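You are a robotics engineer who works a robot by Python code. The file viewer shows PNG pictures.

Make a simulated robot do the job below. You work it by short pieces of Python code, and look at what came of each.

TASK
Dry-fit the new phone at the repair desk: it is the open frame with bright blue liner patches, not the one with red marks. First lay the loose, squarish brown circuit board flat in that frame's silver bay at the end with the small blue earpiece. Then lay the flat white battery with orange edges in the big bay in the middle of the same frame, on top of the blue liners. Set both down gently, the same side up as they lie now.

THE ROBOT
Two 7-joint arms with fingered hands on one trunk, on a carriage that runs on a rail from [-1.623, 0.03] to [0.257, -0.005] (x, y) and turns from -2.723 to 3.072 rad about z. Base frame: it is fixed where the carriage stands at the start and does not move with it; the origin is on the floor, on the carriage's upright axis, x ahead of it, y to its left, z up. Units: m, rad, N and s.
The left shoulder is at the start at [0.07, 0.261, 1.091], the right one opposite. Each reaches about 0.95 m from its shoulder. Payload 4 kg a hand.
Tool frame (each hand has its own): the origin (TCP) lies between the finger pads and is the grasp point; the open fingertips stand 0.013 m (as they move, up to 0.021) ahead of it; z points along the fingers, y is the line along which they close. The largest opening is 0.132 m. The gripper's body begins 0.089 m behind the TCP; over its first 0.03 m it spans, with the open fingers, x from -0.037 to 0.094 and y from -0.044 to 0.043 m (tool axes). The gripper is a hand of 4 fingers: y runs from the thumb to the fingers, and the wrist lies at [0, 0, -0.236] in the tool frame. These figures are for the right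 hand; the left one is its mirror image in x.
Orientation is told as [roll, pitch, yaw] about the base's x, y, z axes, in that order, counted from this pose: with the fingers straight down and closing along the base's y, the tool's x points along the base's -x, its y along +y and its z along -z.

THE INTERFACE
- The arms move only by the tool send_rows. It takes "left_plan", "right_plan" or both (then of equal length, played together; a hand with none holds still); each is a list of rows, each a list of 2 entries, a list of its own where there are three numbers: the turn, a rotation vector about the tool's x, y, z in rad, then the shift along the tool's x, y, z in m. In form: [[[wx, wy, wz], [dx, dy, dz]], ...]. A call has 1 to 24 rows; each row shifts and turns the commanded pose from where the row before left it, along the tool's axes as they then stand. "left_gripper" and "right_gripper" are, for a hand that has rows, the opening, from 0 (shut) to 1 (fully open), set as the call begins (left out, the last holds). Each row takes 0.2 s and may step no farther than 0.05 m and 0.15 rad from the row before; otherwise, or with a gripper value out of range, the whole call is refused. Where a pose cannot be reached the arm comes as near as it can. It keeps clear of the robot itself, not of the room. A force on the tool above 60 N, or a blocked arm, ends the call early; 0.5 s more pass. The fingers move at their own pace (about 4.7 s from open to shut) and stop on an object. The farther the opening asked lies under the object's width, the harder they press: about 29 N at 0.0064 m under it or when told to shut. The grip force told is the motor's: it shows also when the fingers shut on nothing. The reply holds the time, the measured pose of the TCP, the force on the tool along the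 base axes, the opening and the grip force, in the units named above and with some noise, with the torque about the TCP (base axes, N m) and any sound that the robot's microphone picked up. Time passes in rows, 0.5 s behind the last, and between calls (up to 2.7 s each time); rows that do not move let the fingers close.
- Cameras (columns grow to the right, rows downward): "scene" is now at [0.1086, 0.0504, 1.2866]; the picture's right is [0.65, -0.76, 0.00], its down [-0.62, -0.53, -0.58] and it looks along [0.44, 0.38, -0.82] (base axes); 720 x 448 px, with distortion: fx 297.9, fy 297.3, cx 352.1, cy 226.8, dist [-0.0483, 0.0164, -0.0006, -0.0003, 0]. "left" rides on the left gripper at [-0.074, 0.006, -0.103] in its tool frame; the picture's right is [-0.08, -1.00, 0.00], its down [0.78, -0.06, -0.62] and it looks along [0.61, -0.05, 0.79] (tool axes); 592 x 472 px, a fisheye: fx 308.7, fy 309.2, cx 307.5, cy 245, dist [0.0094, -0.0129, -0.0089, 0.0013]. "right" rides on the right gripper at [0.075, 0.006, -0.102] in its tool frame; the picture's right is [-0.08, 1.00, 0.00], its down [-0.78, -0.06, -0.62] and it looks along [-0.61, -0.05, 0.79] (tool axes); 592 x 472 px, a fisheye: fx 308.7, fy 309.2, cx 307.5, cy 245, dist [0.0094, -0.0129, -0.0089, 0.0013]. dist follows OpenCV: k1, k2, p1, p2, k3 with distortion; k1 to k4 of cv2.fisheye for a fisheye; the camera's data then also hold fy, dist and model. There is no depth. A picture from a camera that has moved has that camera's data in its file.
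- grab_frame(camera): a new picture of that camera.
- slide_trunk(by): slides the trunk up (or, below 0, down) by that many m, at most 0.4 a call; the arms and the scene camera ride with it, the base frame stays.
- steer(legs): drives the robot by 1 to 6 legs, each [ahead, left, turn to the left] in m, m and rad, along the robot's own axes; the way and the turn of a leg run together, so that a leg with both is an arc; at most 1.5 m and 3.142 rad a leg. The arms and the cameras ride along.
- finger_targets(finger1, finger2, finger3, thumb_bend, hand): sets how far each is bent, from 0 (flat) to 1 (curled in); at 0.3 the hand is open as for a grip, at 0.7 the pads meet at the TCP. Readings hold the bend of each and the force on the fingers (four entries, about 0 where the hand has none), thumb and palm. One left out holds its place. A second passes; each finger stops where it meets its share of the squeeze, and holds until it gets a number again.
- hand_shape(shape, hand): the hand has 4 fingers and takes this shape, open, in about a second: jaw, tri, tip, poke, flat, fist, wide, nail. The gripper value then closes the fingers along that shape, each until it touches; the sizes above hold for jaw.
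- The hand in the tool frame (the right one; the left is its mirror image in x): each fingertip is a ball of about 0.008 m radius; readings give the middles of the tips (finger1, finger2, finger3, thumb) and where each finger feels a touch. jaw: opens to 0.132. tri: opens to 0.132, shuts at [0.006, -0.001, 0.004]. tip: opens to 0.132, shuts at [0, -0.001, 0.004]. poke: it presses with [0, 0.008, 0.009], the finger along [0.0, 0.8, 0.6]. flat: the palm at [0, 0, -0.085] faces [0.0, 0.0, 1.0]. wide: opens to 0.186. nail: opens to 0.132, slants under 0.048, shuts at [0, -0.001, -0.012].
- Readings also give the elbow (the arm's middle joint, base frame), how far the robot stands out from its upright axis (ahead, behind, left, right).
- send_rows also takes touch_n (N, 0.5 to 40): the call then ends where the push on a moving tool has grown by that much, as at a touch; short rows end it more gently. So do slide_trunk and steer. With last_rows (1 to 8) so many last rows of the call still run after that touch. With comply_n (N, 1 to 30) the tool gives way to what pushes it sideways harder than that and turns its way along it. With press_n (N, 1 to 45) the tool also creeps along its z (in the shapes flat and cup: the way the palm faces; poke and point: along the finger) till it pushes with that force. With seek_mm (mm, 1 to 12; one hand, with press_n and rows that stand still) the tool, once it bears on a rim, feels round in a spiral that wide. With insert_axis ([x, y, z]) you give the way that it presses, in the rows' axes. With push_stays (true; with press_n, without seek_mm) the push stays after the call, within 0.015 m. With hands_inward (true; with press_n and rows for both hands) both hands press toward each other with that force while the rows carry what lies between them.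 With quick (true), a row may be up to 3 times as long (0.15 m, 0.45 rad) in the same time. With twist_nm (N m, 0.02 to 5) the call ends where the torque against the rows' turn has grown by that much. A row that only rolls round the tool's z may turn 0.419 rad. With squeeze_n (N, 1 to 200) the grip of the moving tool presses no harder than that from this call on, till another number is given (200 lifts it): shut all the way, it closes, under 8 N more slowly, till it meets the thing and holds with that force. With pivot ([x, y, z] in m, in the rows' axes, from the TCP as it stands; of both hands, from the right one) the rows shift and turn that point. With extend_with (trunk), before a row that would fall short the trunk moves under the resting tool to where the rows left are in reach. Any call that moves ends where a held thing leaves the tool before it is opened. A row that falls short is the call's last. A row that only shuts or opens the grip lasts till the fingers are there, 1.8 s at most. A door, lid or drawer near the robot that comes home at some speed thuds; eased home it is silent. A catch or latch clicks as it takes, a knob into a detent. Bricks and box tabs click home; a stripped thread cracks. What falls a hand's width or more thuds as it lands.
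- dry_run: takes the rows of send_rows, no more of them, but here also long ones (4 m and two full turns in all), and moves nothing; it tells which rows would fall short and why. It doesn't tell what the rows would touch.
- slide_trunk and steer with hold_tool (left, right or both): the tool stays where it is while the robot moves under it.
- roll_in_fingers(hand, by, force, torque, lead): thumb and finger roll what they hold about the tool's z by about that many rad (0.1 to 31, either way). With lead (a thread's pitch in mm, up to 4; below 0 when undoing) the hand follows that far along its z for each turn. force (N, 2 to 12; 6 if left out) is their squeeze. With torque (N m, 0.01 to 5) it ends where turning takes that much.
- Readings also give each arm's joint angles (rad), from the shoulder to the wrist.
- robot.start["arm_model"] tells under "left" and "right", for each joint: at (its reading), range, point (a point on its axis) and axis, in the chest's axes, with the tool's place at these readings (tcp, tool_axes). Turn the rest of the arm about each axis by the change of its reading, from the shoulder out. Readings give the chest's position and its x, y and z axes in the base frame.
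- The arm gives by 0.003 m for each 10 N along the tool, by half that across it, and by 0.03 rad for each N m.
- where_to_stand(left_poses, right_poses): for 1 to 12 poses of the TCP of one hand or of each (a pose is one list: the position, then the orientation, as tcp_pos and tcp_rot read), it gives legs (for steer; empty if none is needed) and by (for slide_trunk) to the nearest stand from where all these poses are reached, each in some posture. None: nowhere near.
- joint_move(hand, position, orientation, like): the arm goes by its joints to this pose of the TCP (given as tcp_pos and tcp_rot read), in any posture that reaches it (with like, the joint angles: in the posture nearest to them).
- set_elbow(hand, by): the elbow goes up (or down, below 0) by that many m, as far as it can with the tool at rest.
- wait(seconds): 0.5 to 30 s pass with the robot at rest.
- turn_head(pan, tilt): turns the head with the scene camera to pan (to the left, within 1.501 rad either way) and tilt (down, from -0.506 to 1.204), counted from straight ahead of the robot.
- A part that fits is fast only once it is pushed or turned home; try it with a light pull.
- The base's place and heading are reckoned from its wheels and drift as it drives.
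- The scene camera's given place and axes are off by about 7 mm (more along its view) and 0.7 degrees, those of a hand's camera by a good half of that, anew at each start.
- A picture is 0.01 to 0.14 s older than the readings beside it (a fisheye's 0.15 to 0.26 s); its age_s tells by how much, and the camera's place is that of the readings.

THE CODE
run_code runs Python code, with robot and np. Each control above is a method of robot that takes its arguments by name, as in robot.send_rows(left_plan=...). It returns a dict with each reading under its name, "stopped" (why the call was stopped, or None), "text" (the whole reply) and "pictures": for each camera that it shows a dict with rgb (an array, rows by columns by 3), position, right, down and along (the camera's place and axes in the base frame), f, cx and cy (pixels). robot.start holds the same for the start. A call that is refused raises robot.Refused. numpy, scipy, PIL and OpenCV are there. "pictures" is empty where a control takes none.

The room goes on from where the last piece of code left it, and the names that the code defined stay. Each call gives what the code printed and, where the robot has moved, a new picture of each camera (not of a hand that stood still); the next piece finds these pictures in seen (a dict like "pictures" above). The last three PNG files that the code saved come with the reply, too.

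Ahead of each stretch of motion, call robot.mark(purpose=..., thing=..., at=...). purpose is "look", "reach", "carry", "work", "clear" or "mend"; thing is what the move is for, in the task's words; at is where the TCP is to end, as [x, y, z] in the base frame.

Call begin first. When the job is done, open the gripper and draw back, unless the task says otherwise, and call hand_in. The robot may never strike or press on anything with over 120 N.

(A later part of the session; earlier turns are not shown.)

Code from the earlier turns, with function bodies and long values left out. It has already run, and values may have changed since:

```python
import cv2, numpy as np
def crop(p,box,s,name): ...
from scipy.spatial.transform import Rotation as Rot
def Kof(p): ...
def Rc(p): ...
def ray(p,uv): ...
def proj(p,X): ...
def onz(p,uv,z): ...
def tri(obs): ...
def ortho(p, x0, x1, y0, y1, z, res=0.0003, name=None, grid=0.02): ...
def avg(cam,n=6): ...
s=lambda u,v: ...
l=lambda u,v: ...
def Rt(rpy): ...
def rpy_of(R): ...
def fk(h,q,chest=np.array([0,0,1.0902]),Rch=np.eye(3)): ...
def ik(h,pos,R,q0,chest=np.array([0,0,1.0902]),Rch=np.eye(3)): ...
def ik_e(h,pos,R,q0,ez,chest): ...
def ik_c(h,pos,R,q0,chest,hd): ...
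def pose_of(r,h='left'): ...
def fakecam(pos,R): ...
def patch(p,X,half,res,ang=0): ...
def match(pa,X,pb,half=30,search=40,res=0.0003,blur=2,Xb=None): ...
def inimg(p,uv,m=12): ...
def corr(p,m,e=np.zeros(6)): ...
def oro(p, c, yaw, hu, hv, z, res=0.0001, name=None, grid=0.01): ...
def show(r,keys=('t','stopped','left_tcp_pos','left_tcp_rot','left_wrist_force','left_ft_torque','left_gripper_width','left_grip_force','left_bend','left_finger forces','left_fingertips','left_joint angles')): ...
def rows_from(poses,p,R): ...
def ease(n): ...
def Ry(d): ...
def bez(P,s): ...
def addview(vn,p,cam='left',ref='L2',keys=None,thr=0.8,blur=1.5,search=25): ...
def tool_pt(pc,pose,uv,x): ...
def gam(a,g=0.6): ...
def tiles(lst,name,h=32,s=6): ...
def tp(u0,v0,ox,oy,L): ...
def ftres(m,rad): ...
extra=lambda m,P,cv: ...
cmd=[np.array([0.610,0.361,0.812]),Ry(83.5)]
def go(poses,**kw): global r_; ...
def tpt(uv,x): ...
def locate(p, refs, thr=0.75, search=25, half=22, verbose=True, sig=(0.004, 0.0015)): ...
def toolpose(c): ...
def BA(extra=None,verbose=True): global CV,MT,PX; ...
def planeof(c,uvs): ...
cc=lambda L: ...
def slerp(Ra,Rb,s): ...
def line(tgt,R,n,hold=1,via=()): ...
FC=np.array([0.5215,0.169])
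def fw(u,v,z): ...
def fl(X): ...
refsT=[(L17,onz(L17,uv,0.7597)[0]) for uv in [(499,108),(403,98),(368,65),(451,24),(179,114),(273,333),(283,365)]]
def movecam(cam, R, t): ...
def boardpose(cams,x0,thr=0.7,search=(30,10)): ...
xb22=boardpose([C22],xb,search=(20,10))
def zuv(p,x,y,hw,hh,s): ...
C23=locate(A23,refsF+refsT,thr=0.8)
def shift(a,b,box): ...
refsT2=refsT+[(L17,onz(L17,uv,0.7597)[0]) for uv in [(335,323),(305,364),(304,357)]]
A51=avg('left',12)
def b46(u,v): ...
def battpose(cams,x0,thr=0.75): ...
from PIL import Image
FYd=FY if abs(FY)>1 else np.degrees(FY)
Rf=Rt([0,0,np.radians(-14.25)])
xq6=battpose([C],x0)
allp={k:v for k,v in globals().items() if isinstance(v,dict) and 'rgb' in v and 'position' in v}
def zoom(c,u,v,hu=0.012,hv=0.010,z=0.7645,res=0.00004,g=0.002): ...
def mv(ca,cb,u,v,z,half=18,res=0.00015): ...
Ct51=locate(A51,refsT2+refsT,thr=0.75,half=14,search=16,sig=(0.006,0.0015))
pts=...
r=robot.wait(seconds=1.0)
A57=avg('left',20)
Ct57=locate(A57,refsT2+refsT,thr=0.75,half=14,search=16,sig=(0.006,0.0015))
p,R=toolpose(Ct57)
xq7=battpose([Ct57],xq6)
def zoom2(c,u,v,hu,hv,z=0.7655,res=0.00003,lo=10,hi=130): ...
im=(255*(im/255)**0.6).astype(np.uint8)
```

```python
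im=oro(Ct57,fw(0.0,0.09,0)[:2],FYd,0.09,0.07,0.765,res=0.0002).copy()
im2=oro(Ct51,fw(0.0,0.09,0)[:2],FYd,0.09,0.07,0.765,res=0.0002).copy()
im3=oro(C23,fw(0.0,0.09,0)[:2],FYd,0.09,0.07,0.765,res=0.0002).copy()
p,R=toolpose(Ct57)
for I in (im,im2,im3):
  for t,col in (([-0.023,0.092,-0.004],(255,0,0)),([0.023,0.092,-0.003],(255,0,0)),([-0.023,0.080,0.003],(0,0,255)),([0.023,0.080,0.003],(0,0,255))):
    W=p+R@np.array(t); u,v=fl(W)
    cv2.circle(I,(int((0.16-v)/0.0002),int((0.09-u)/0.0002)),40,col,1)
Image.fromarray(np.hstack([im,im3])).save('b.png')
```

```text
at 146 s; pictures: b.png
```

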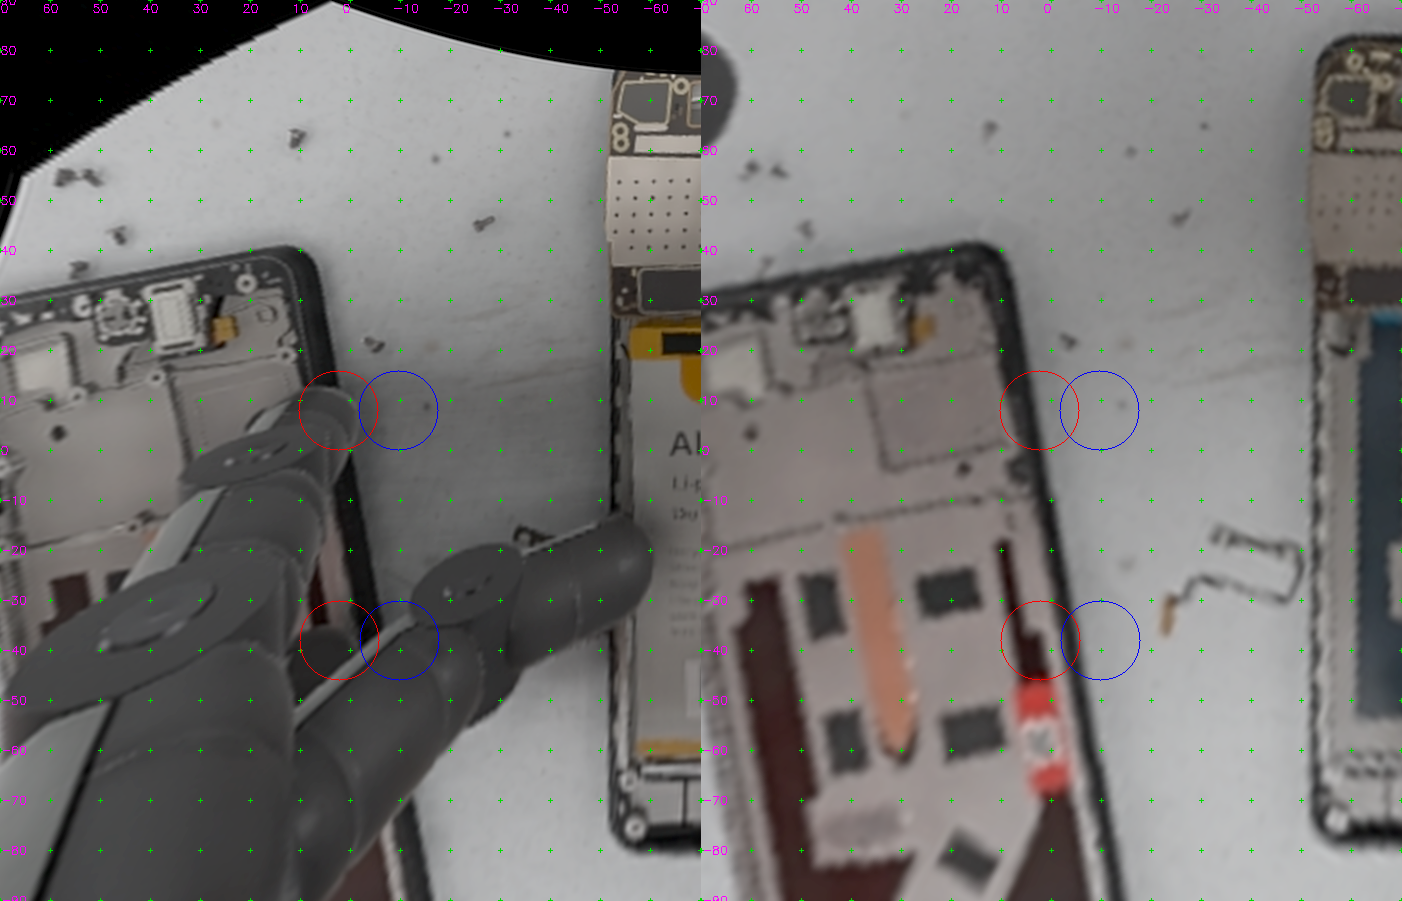

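```python
cmd[0]=fw(-0.0144,0.0005,0.7695); cmd[1]=Rf
robot.mark(purpose='clear',thing='flat white battery with orange edges',at=list(map(float,fw(-0.0149,0.0005,0.80))))
ua=fw(1,0,0)-fw(0,0,0)
def Rr(d): return Rot.from_rotvec(np.radians(d)*ua).as_matrix()@Rf
poses=[(fw(-0.0149,0.0005,0.7698),Rr(0.2)),(fw(-0.0149,0.0005,0.7722),Rr(1.0)),(fw(-0.0149,0.0005,0.777),Rr(1.5)),(fw(-0.0149,0.0005,0.785),Rr(1.5)),(fw(-0.0149,0.0005,0.794),Rr(1.5)),(fw(-0.0149,0.0005,0.80),Rr(1.5))]
r=go(poses,left_gripper=0.058/0.132,squeeze_n=3)
A58=avg('left',10)
Ct58=locate(A58,refsT2+refsT,thr=0.75,half=14,search=16,sig=(0.006,0.0015))
p,R=toolpose(Ct58); print(fl(p),p[2],np.degrees(rpy_of(R)))
xq8=battpose([Ct58],xq7)
for k,(u,v,z) in pts.items(): print(k,mv(Ct57,Ct58,u-1.2,v,z))
Image.fromarray(A58['rgb']).resize((1184,944),Image.LANCZOS).save('a.png')
oro(Ct58,FC,FYd,0.09,0.055,0.7665,res=0.00015,name='b.png');
```

```text
t 147.8
stopped None
left_tcp_pos [0.5064, 0.1733, 0.7999]
left_tcp_rot [0.02, 0.001, -0.246]
left_wrist_force [-0.4, 0.6, -0.4]
left_ft_torque [0.02, -0.02, 0.02]
left_gripper_width 0.0578
left_grip_force 0.0
left_bend [0.02, 0.54, 0.02, 0.42]
left_finger forces [0.0, 0.1, 0.0, 0.1, 0.1, 0.0]
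left_fingertips [[-0.0231, 0.1009, -0.0103], [-0.0001, 0.0372, -0.0045], [0.0235, 0.1009, -0.0101], [-0.0005, -0.0384, -0.0063]]
left_joint angles [1.517, 0.782, -1.684, 2.183, -1.698, 1.489, -0.403]
>> left joints allow a turn about the tool's z of: [2.618, -3.491]
>> stops so far: 1, the hardest at 62 N
locate 13 [ 0.0005 -0.0016 -0.0098 -0.0002 -0.0002  0.0018] [0.2 0.  0.1 0.  0.3 0.4 0.4 5.1 0.2 0.  0.1 0.  0.3]
[-0.0155  0.0005] 0.8000094307528438 [  1.3746  -0.1198 -14.72  ]
batt 15 0.06 [-22.1934  -1.4074   0.9525] [-16.    0.1] 0.769
    [26.  32.3] 0.7705
    [ 26.2 -31.5] 0.7691
    [-57.5 -31.9] 0.7675
    [-58.1  32.1] 0.7689
f screwL (array([ 0.15, -0.24]), 0.96)
f screwR (array([0.68, 0.09]), 0.96)
f usb (array([ 0.44, -0.11]), 0.89)
f hole (array([-0.22, -0.31]), 0.97)
f corner (array([-0.22, -0.24]), 0.99)
f lead (array([-0.37, -0.26]), 0.97)
f wallend (array([-0.23, -0.06]), 0.85)
b blob (array([-0.16, -0.24]), 0.99)
b blob2 (array([-0.17, -0.25]), 0.99)
b rings (array([-0.36, -0.28]), 0.98)
b 8 (array([-0.21, -0.33]), 0.98)
b ring (array([-0.22, -0.38]), 0.99)
b cornerL (array([-0.11, -0.38]), 0.96)
at 148 s; pictures: scene, left, a.png, b.png
```

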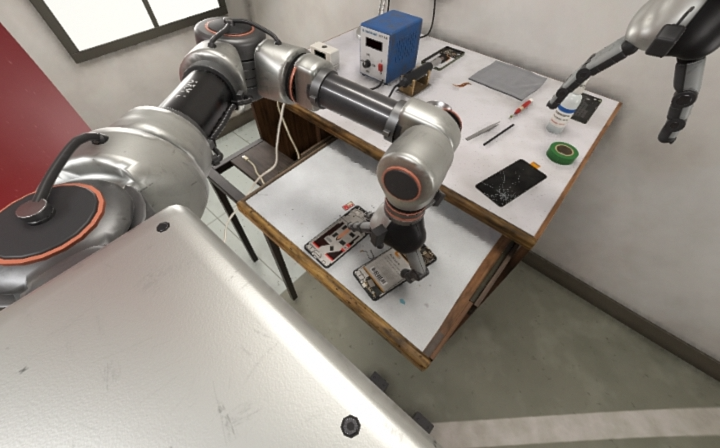

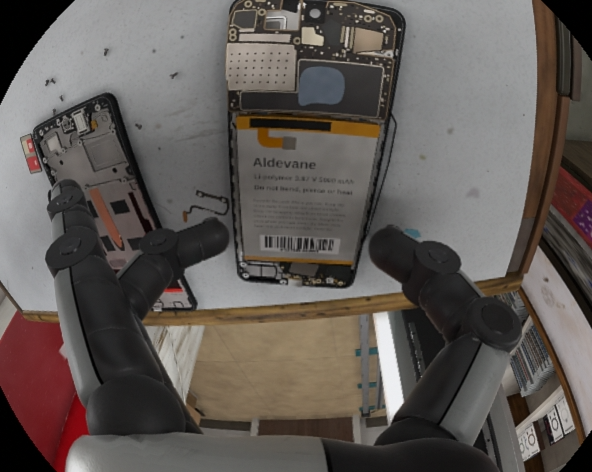

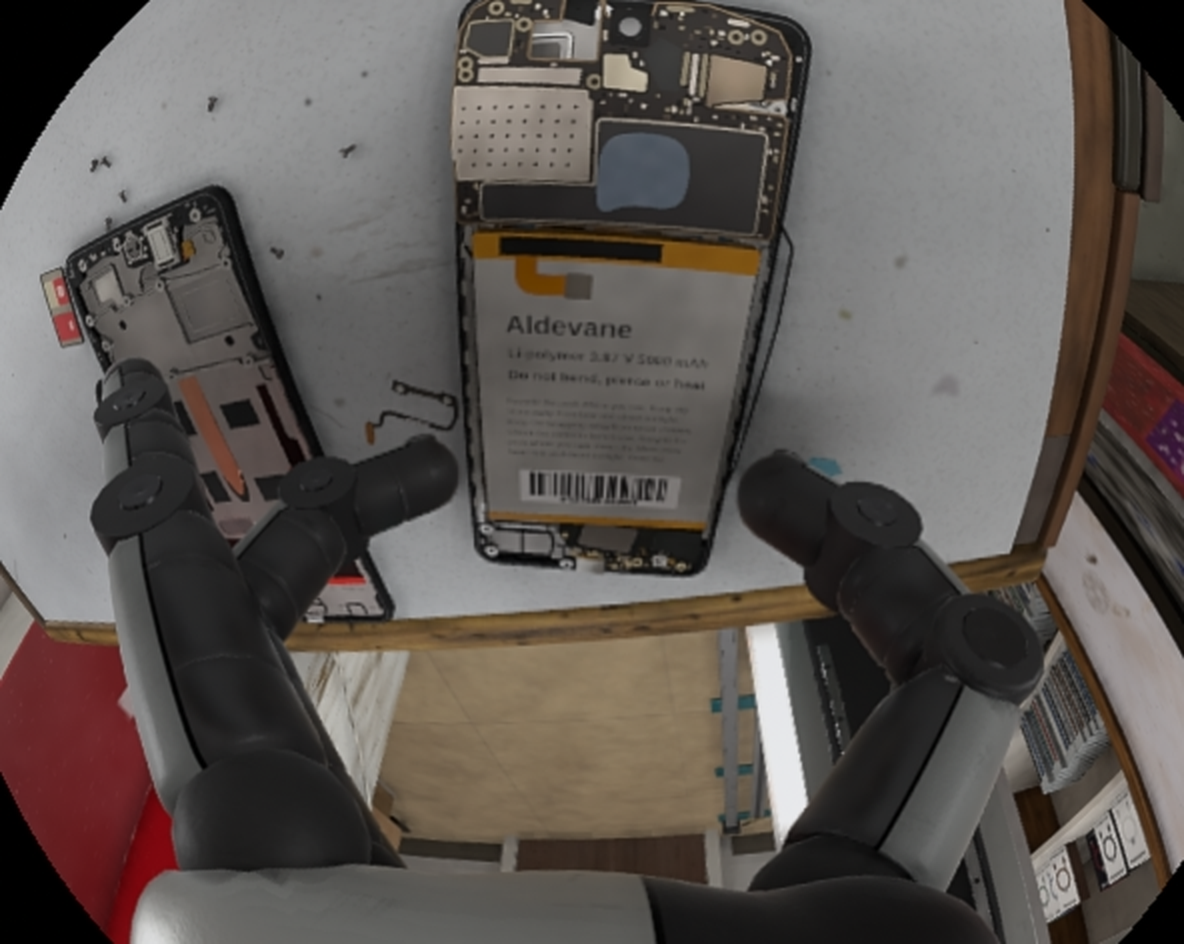

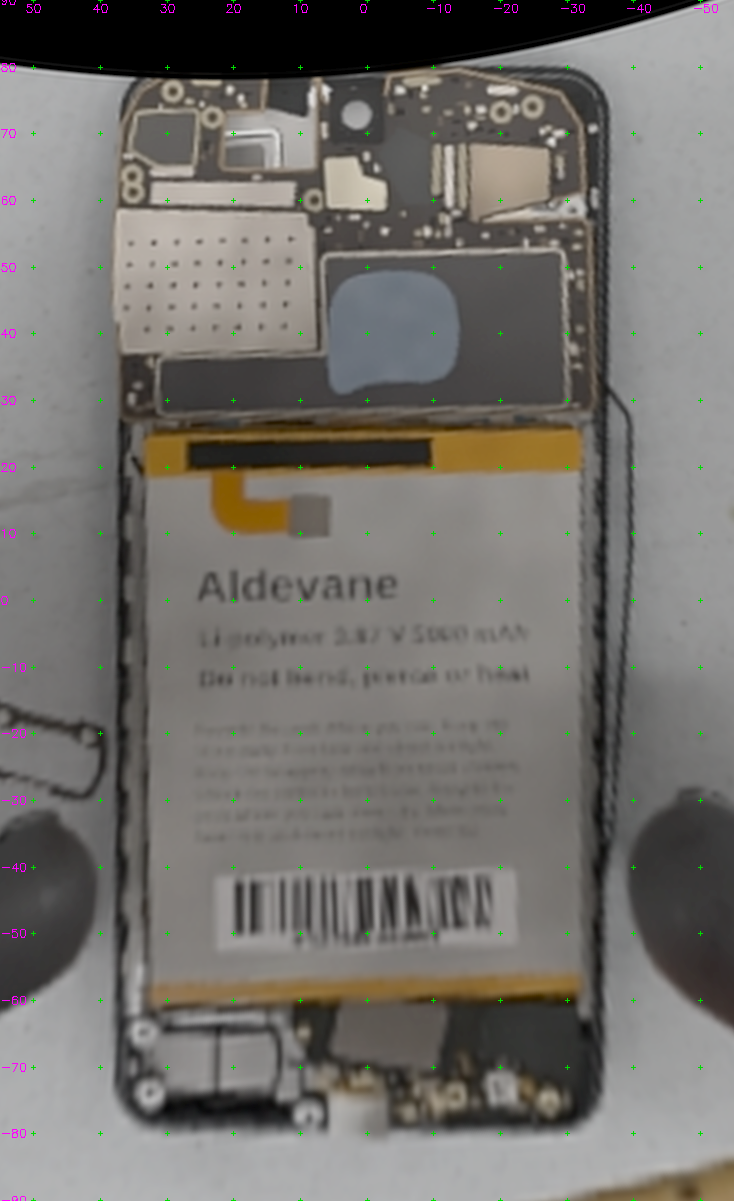

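```python
A58=avg('left',20)
Ct58=locate(A58,refsT2+refsT,thr=0.85,half=14,search=16,sig=(0.006,0.0015))
xq8=battpose([Ct58],xq8); boardpose([Ct58,Ct57],xb22)
Image.fromarray(zoom2(Ct58,0.026,0.0,0.012,0.042,res=0.00005,hi=160)).save('b.png')
```

```text
locate 13 [ 0.0005 -0.0017 -0.0098 -0.0002 -0.0001  0.0018] [0.2 0.  0.1 0.  0.3 0.4 0.4 5.1 0.2 0.  0.1 0.  0.3]
batt 15 0.06 [-22.1971  -1.4171   0.9622] [-16.    0.1] 0.769
    [26.  32.3] 0.7705
    [ 26.2 -31.5] 0.7691
    [-57.5 -31.9] 0.7675
    [-58.1  32.1] 0.7689
19 res 0.38 ang [-186.6889   -4.8138    0.5564] [0.1452 1.3964 0.8947] t [0.5717 0.1492 0.7674] [0.0001 0.     0.0003]
0 [ 73.9 -24.4] 0.7685
5 [76.9 33.5] 0.7705
11 [ 30.6 -32.1] 0.7648
12 [29.  34.7] 0.7668
at 148 s; pictures: b.png
```

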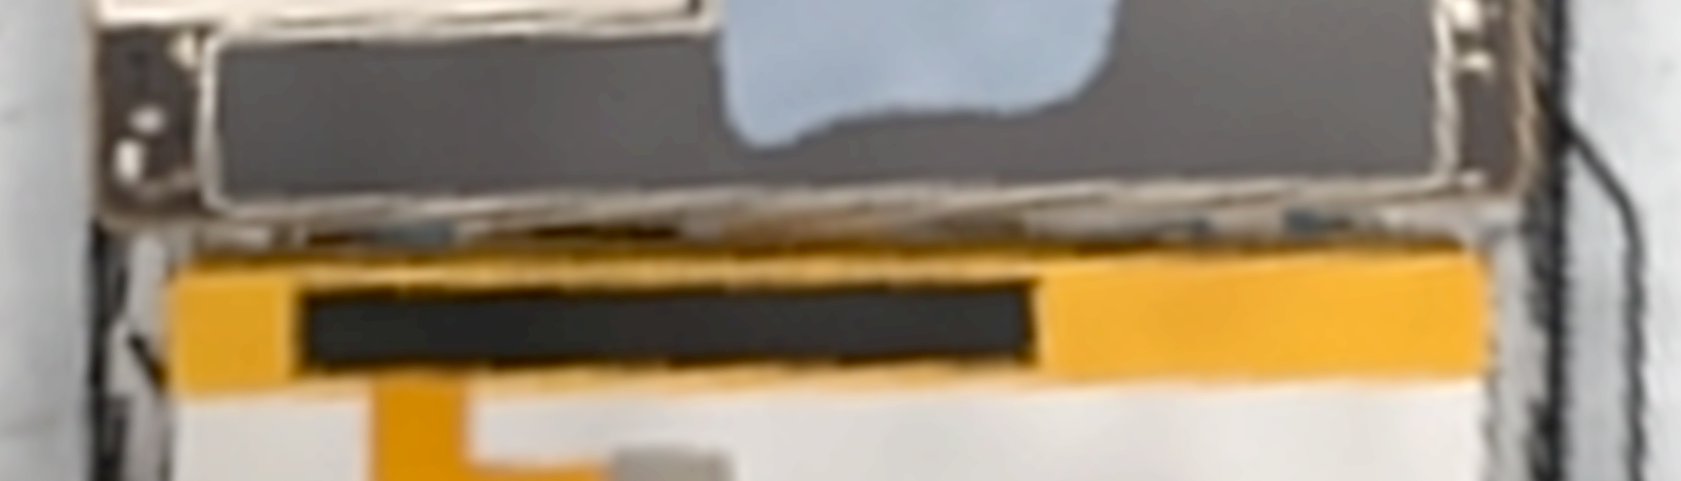

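```python
tgt=np.array([0.50,0.22,0.91])
poses=line(tgt,Rf,8,hold=0,via=(cmd[0]+[0,0,0.06],))
print(robot.dry_run(left_plan=rows_from(poses,*cmd))['text'][:400])
robot.mark(purpose='clear',thing='flat white battery with orange edges',at=list(map(float,tgt)))
r=go(poses,left_gripper=1.0,squeeze_n=200)
A59=avg('left',10); S59=avg('scene',10)
Image.fromarray(A59['rgb']).resize((1184,944),Image.LANCZOS).save('a.png')
Image.fromarray(S59['rgb'][130:380,220:550]).resize((1320,1000),Image.LANCZOS).save('b.png')
Image.fromarray(robot.start['pictures']['scene']['rgb']).save('c.png')
```

```text
every row is in reach
left fingertips at the last pose, as now bent (base frame): [[0.547, 0.312, 0.919], [0.509, 0.256, 0.914], [0.502, 0.324, 0.921], [0.49, 0.183, 0.916]]
t 149.8
stopped None
left_tcp_pos [0.499, 0.2207, 0.91]
left_tcp_rot [0.001, 0.001, -0.247]
left_wrist_force [0.0, 0.1, 0.3]
left_ft_torque [0.06, -0.01, -0.02]
left_gripper_width 0.1318
left_grip_force 0.1
left_bend [0.02, 0.3, 0.02, 0.3]
left_finger forces [0.0, 0.0, 0.0, 0.1, 0.0, 0.1]
left_fingertips [[-0.0231, 0.1009, -0.0103], [0.0004, 0.074, 0.0063], [0.0235, 0.1009, -0.0101], [0.0, -0.0762, 0.0036]]
left_joint angles [1.7, 0.963, -1.548, 2.239, -1.433, 1.628, -0.534]
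>> left joints allow a turn about the tool's z of: [2.443, -3.491]
>> stops so far: 1, the hardest at 62 N
at 150 s; pictures: scene, left, a.png, b.png, c.png
```

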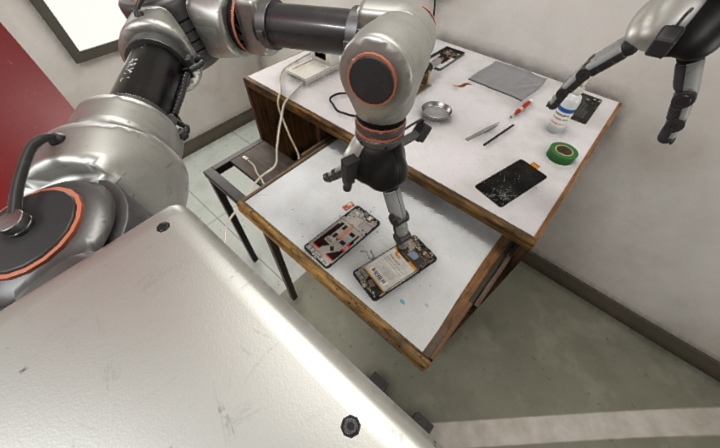

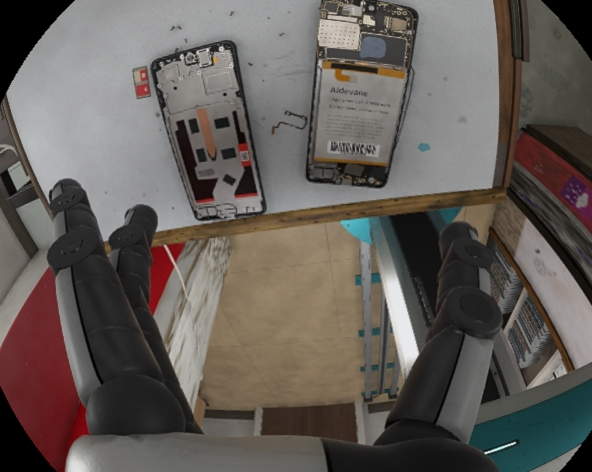

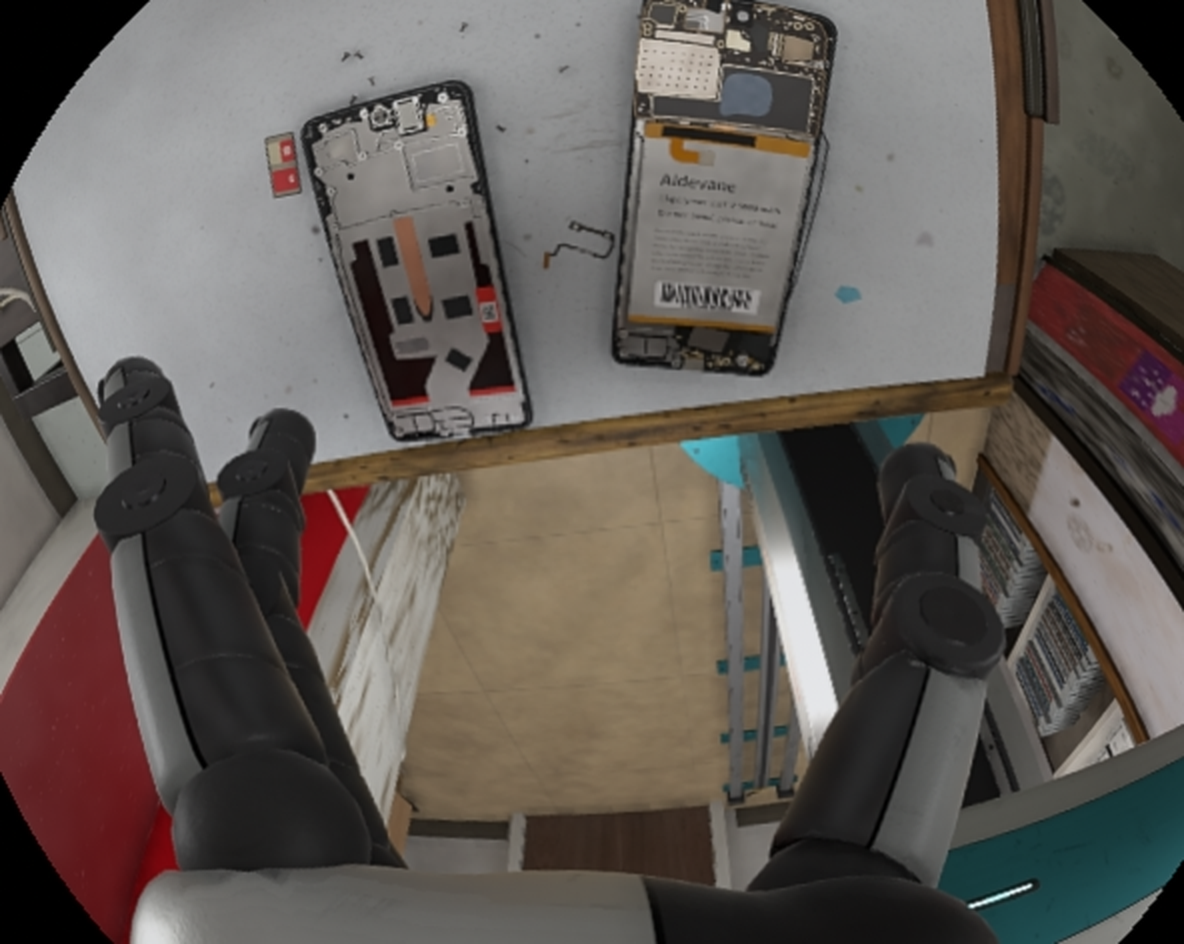

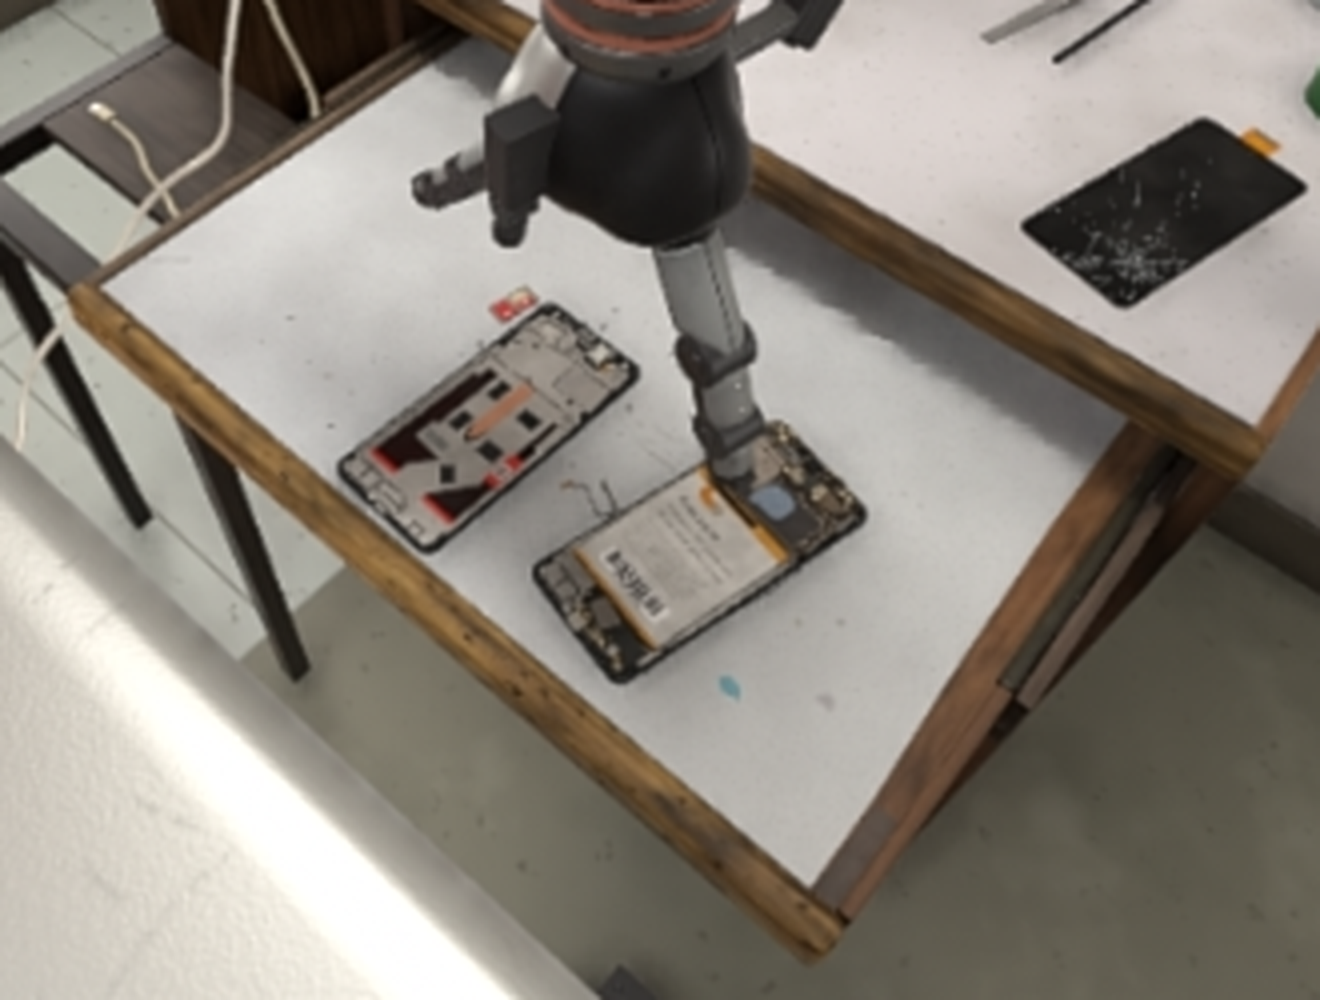

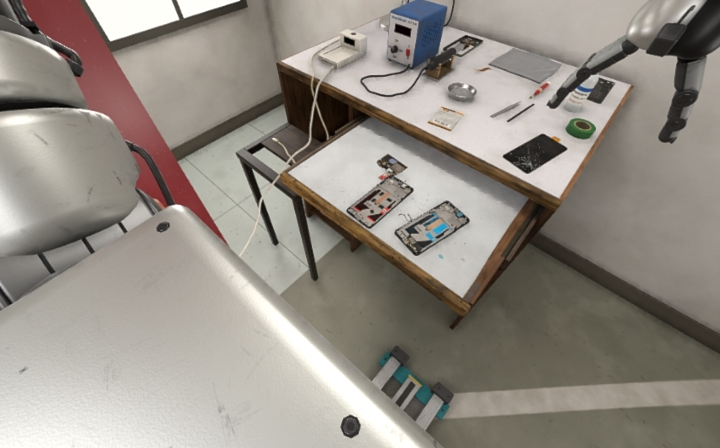

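```python
S0=robot.start['pictures']['scene']
a=[oro(s,(0.53,0.27),0,0.13,0.2,0.76,res=0.0005,grid=0.05) for s in (S0,S59)]
b=[oro(s,(0.90,0.33),0,0.22,0.33,0.832,res=0.000825,grid=0.05) for s in (S0,S59)]
Image.fromarray(np.hstack(a)).save('a.png'); Image.fromarray(np.hstack(b)).save('b.png')
L=[(k,v) for k,v in allp.items() if k in ('A1','A2','A3','A4')]
ims=[oro(corr(v,MT['left']),fw(0.01,0.187,0)[:2],0,0.05,0.05,0.7605,res=0.00025) for k,v in L+[('now',A59)]]
Image.fromarray(np.hstack(ims)).save('c.png'); print([k for k,v in L])
```

```text
['A2', 'A3', 'A4']
at 150 s; pictures: a.png, b.png, c.png
```

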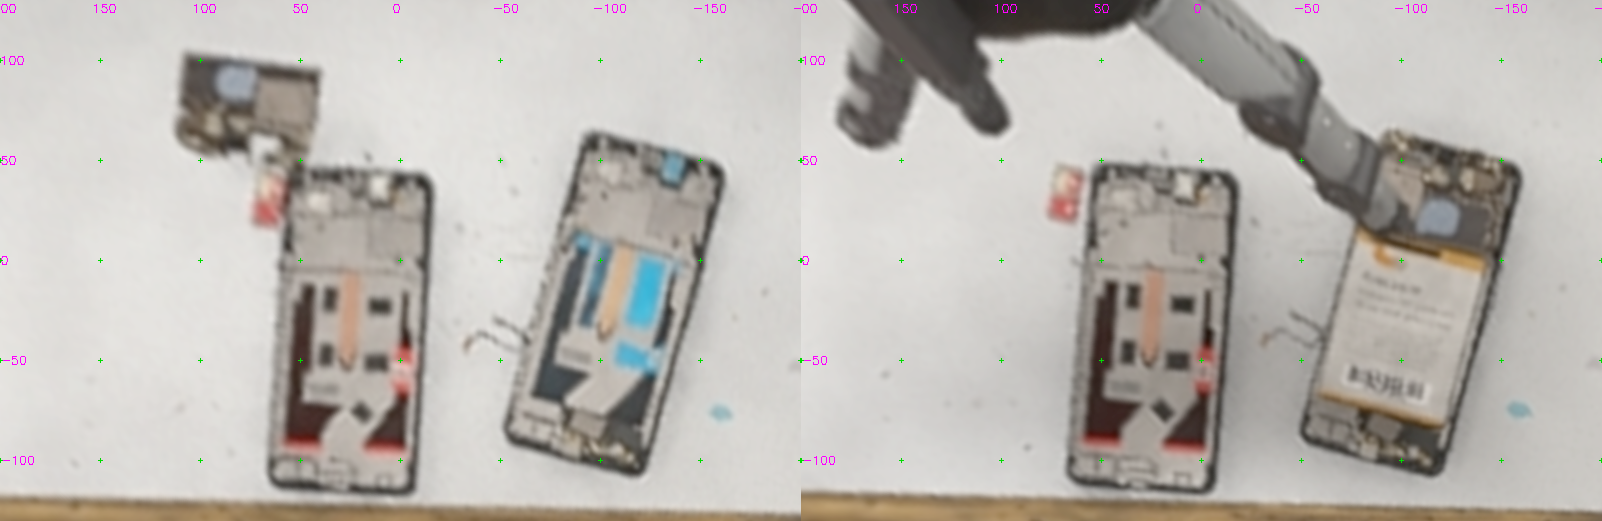

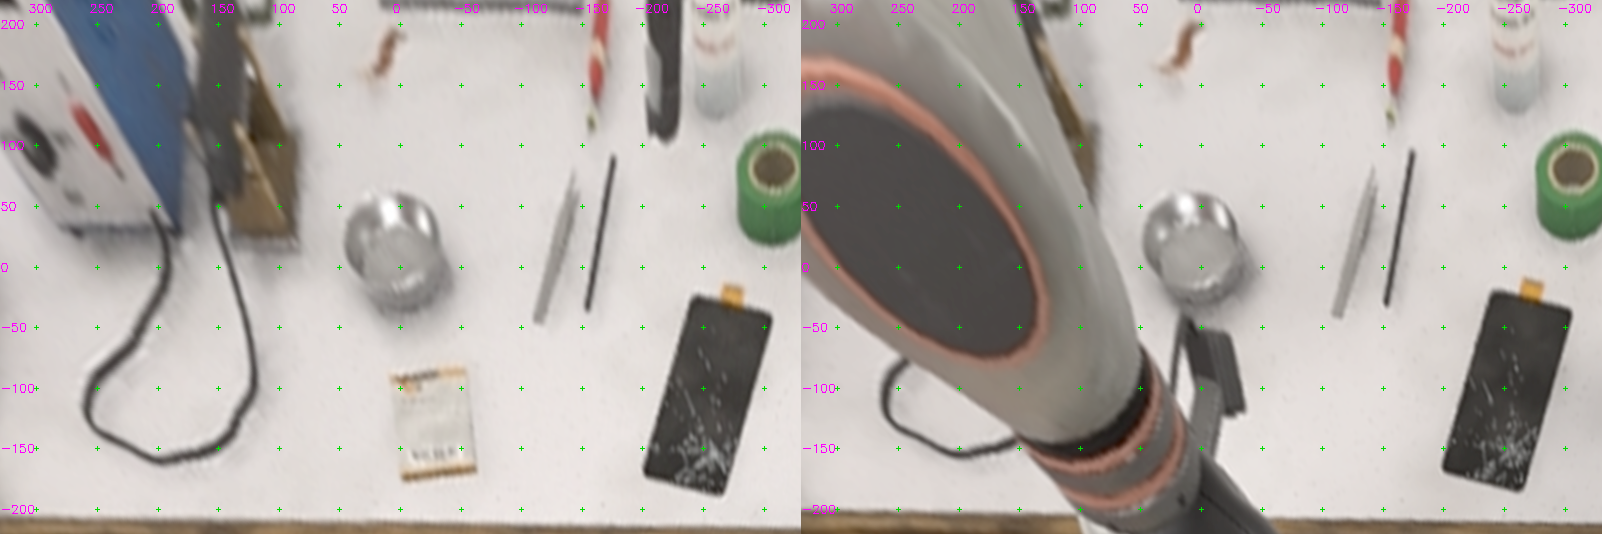

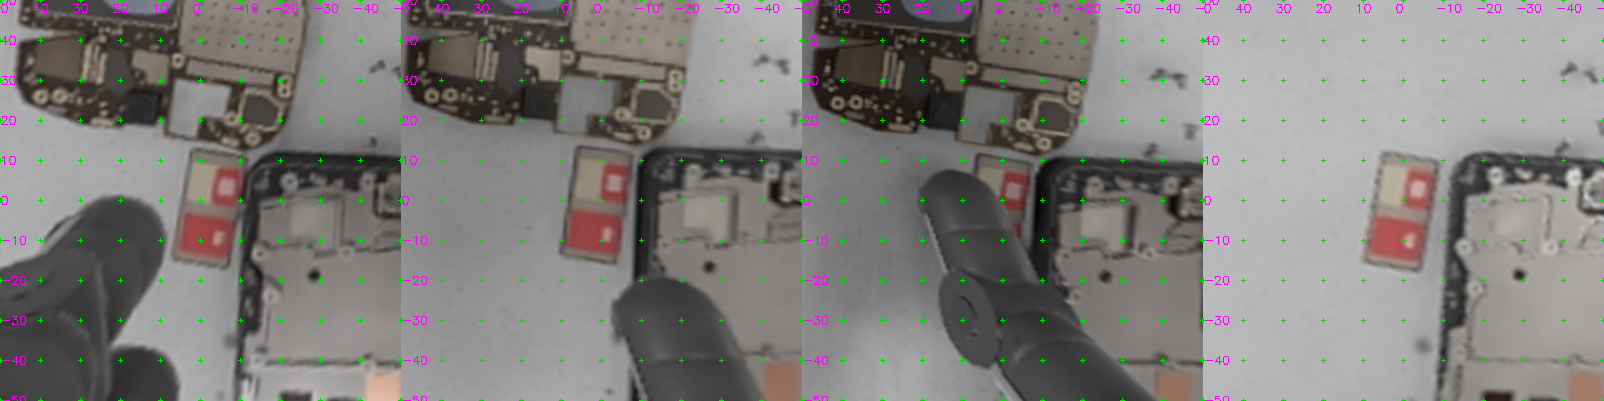

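Request:
hand_in()

```text
Handed in.
```

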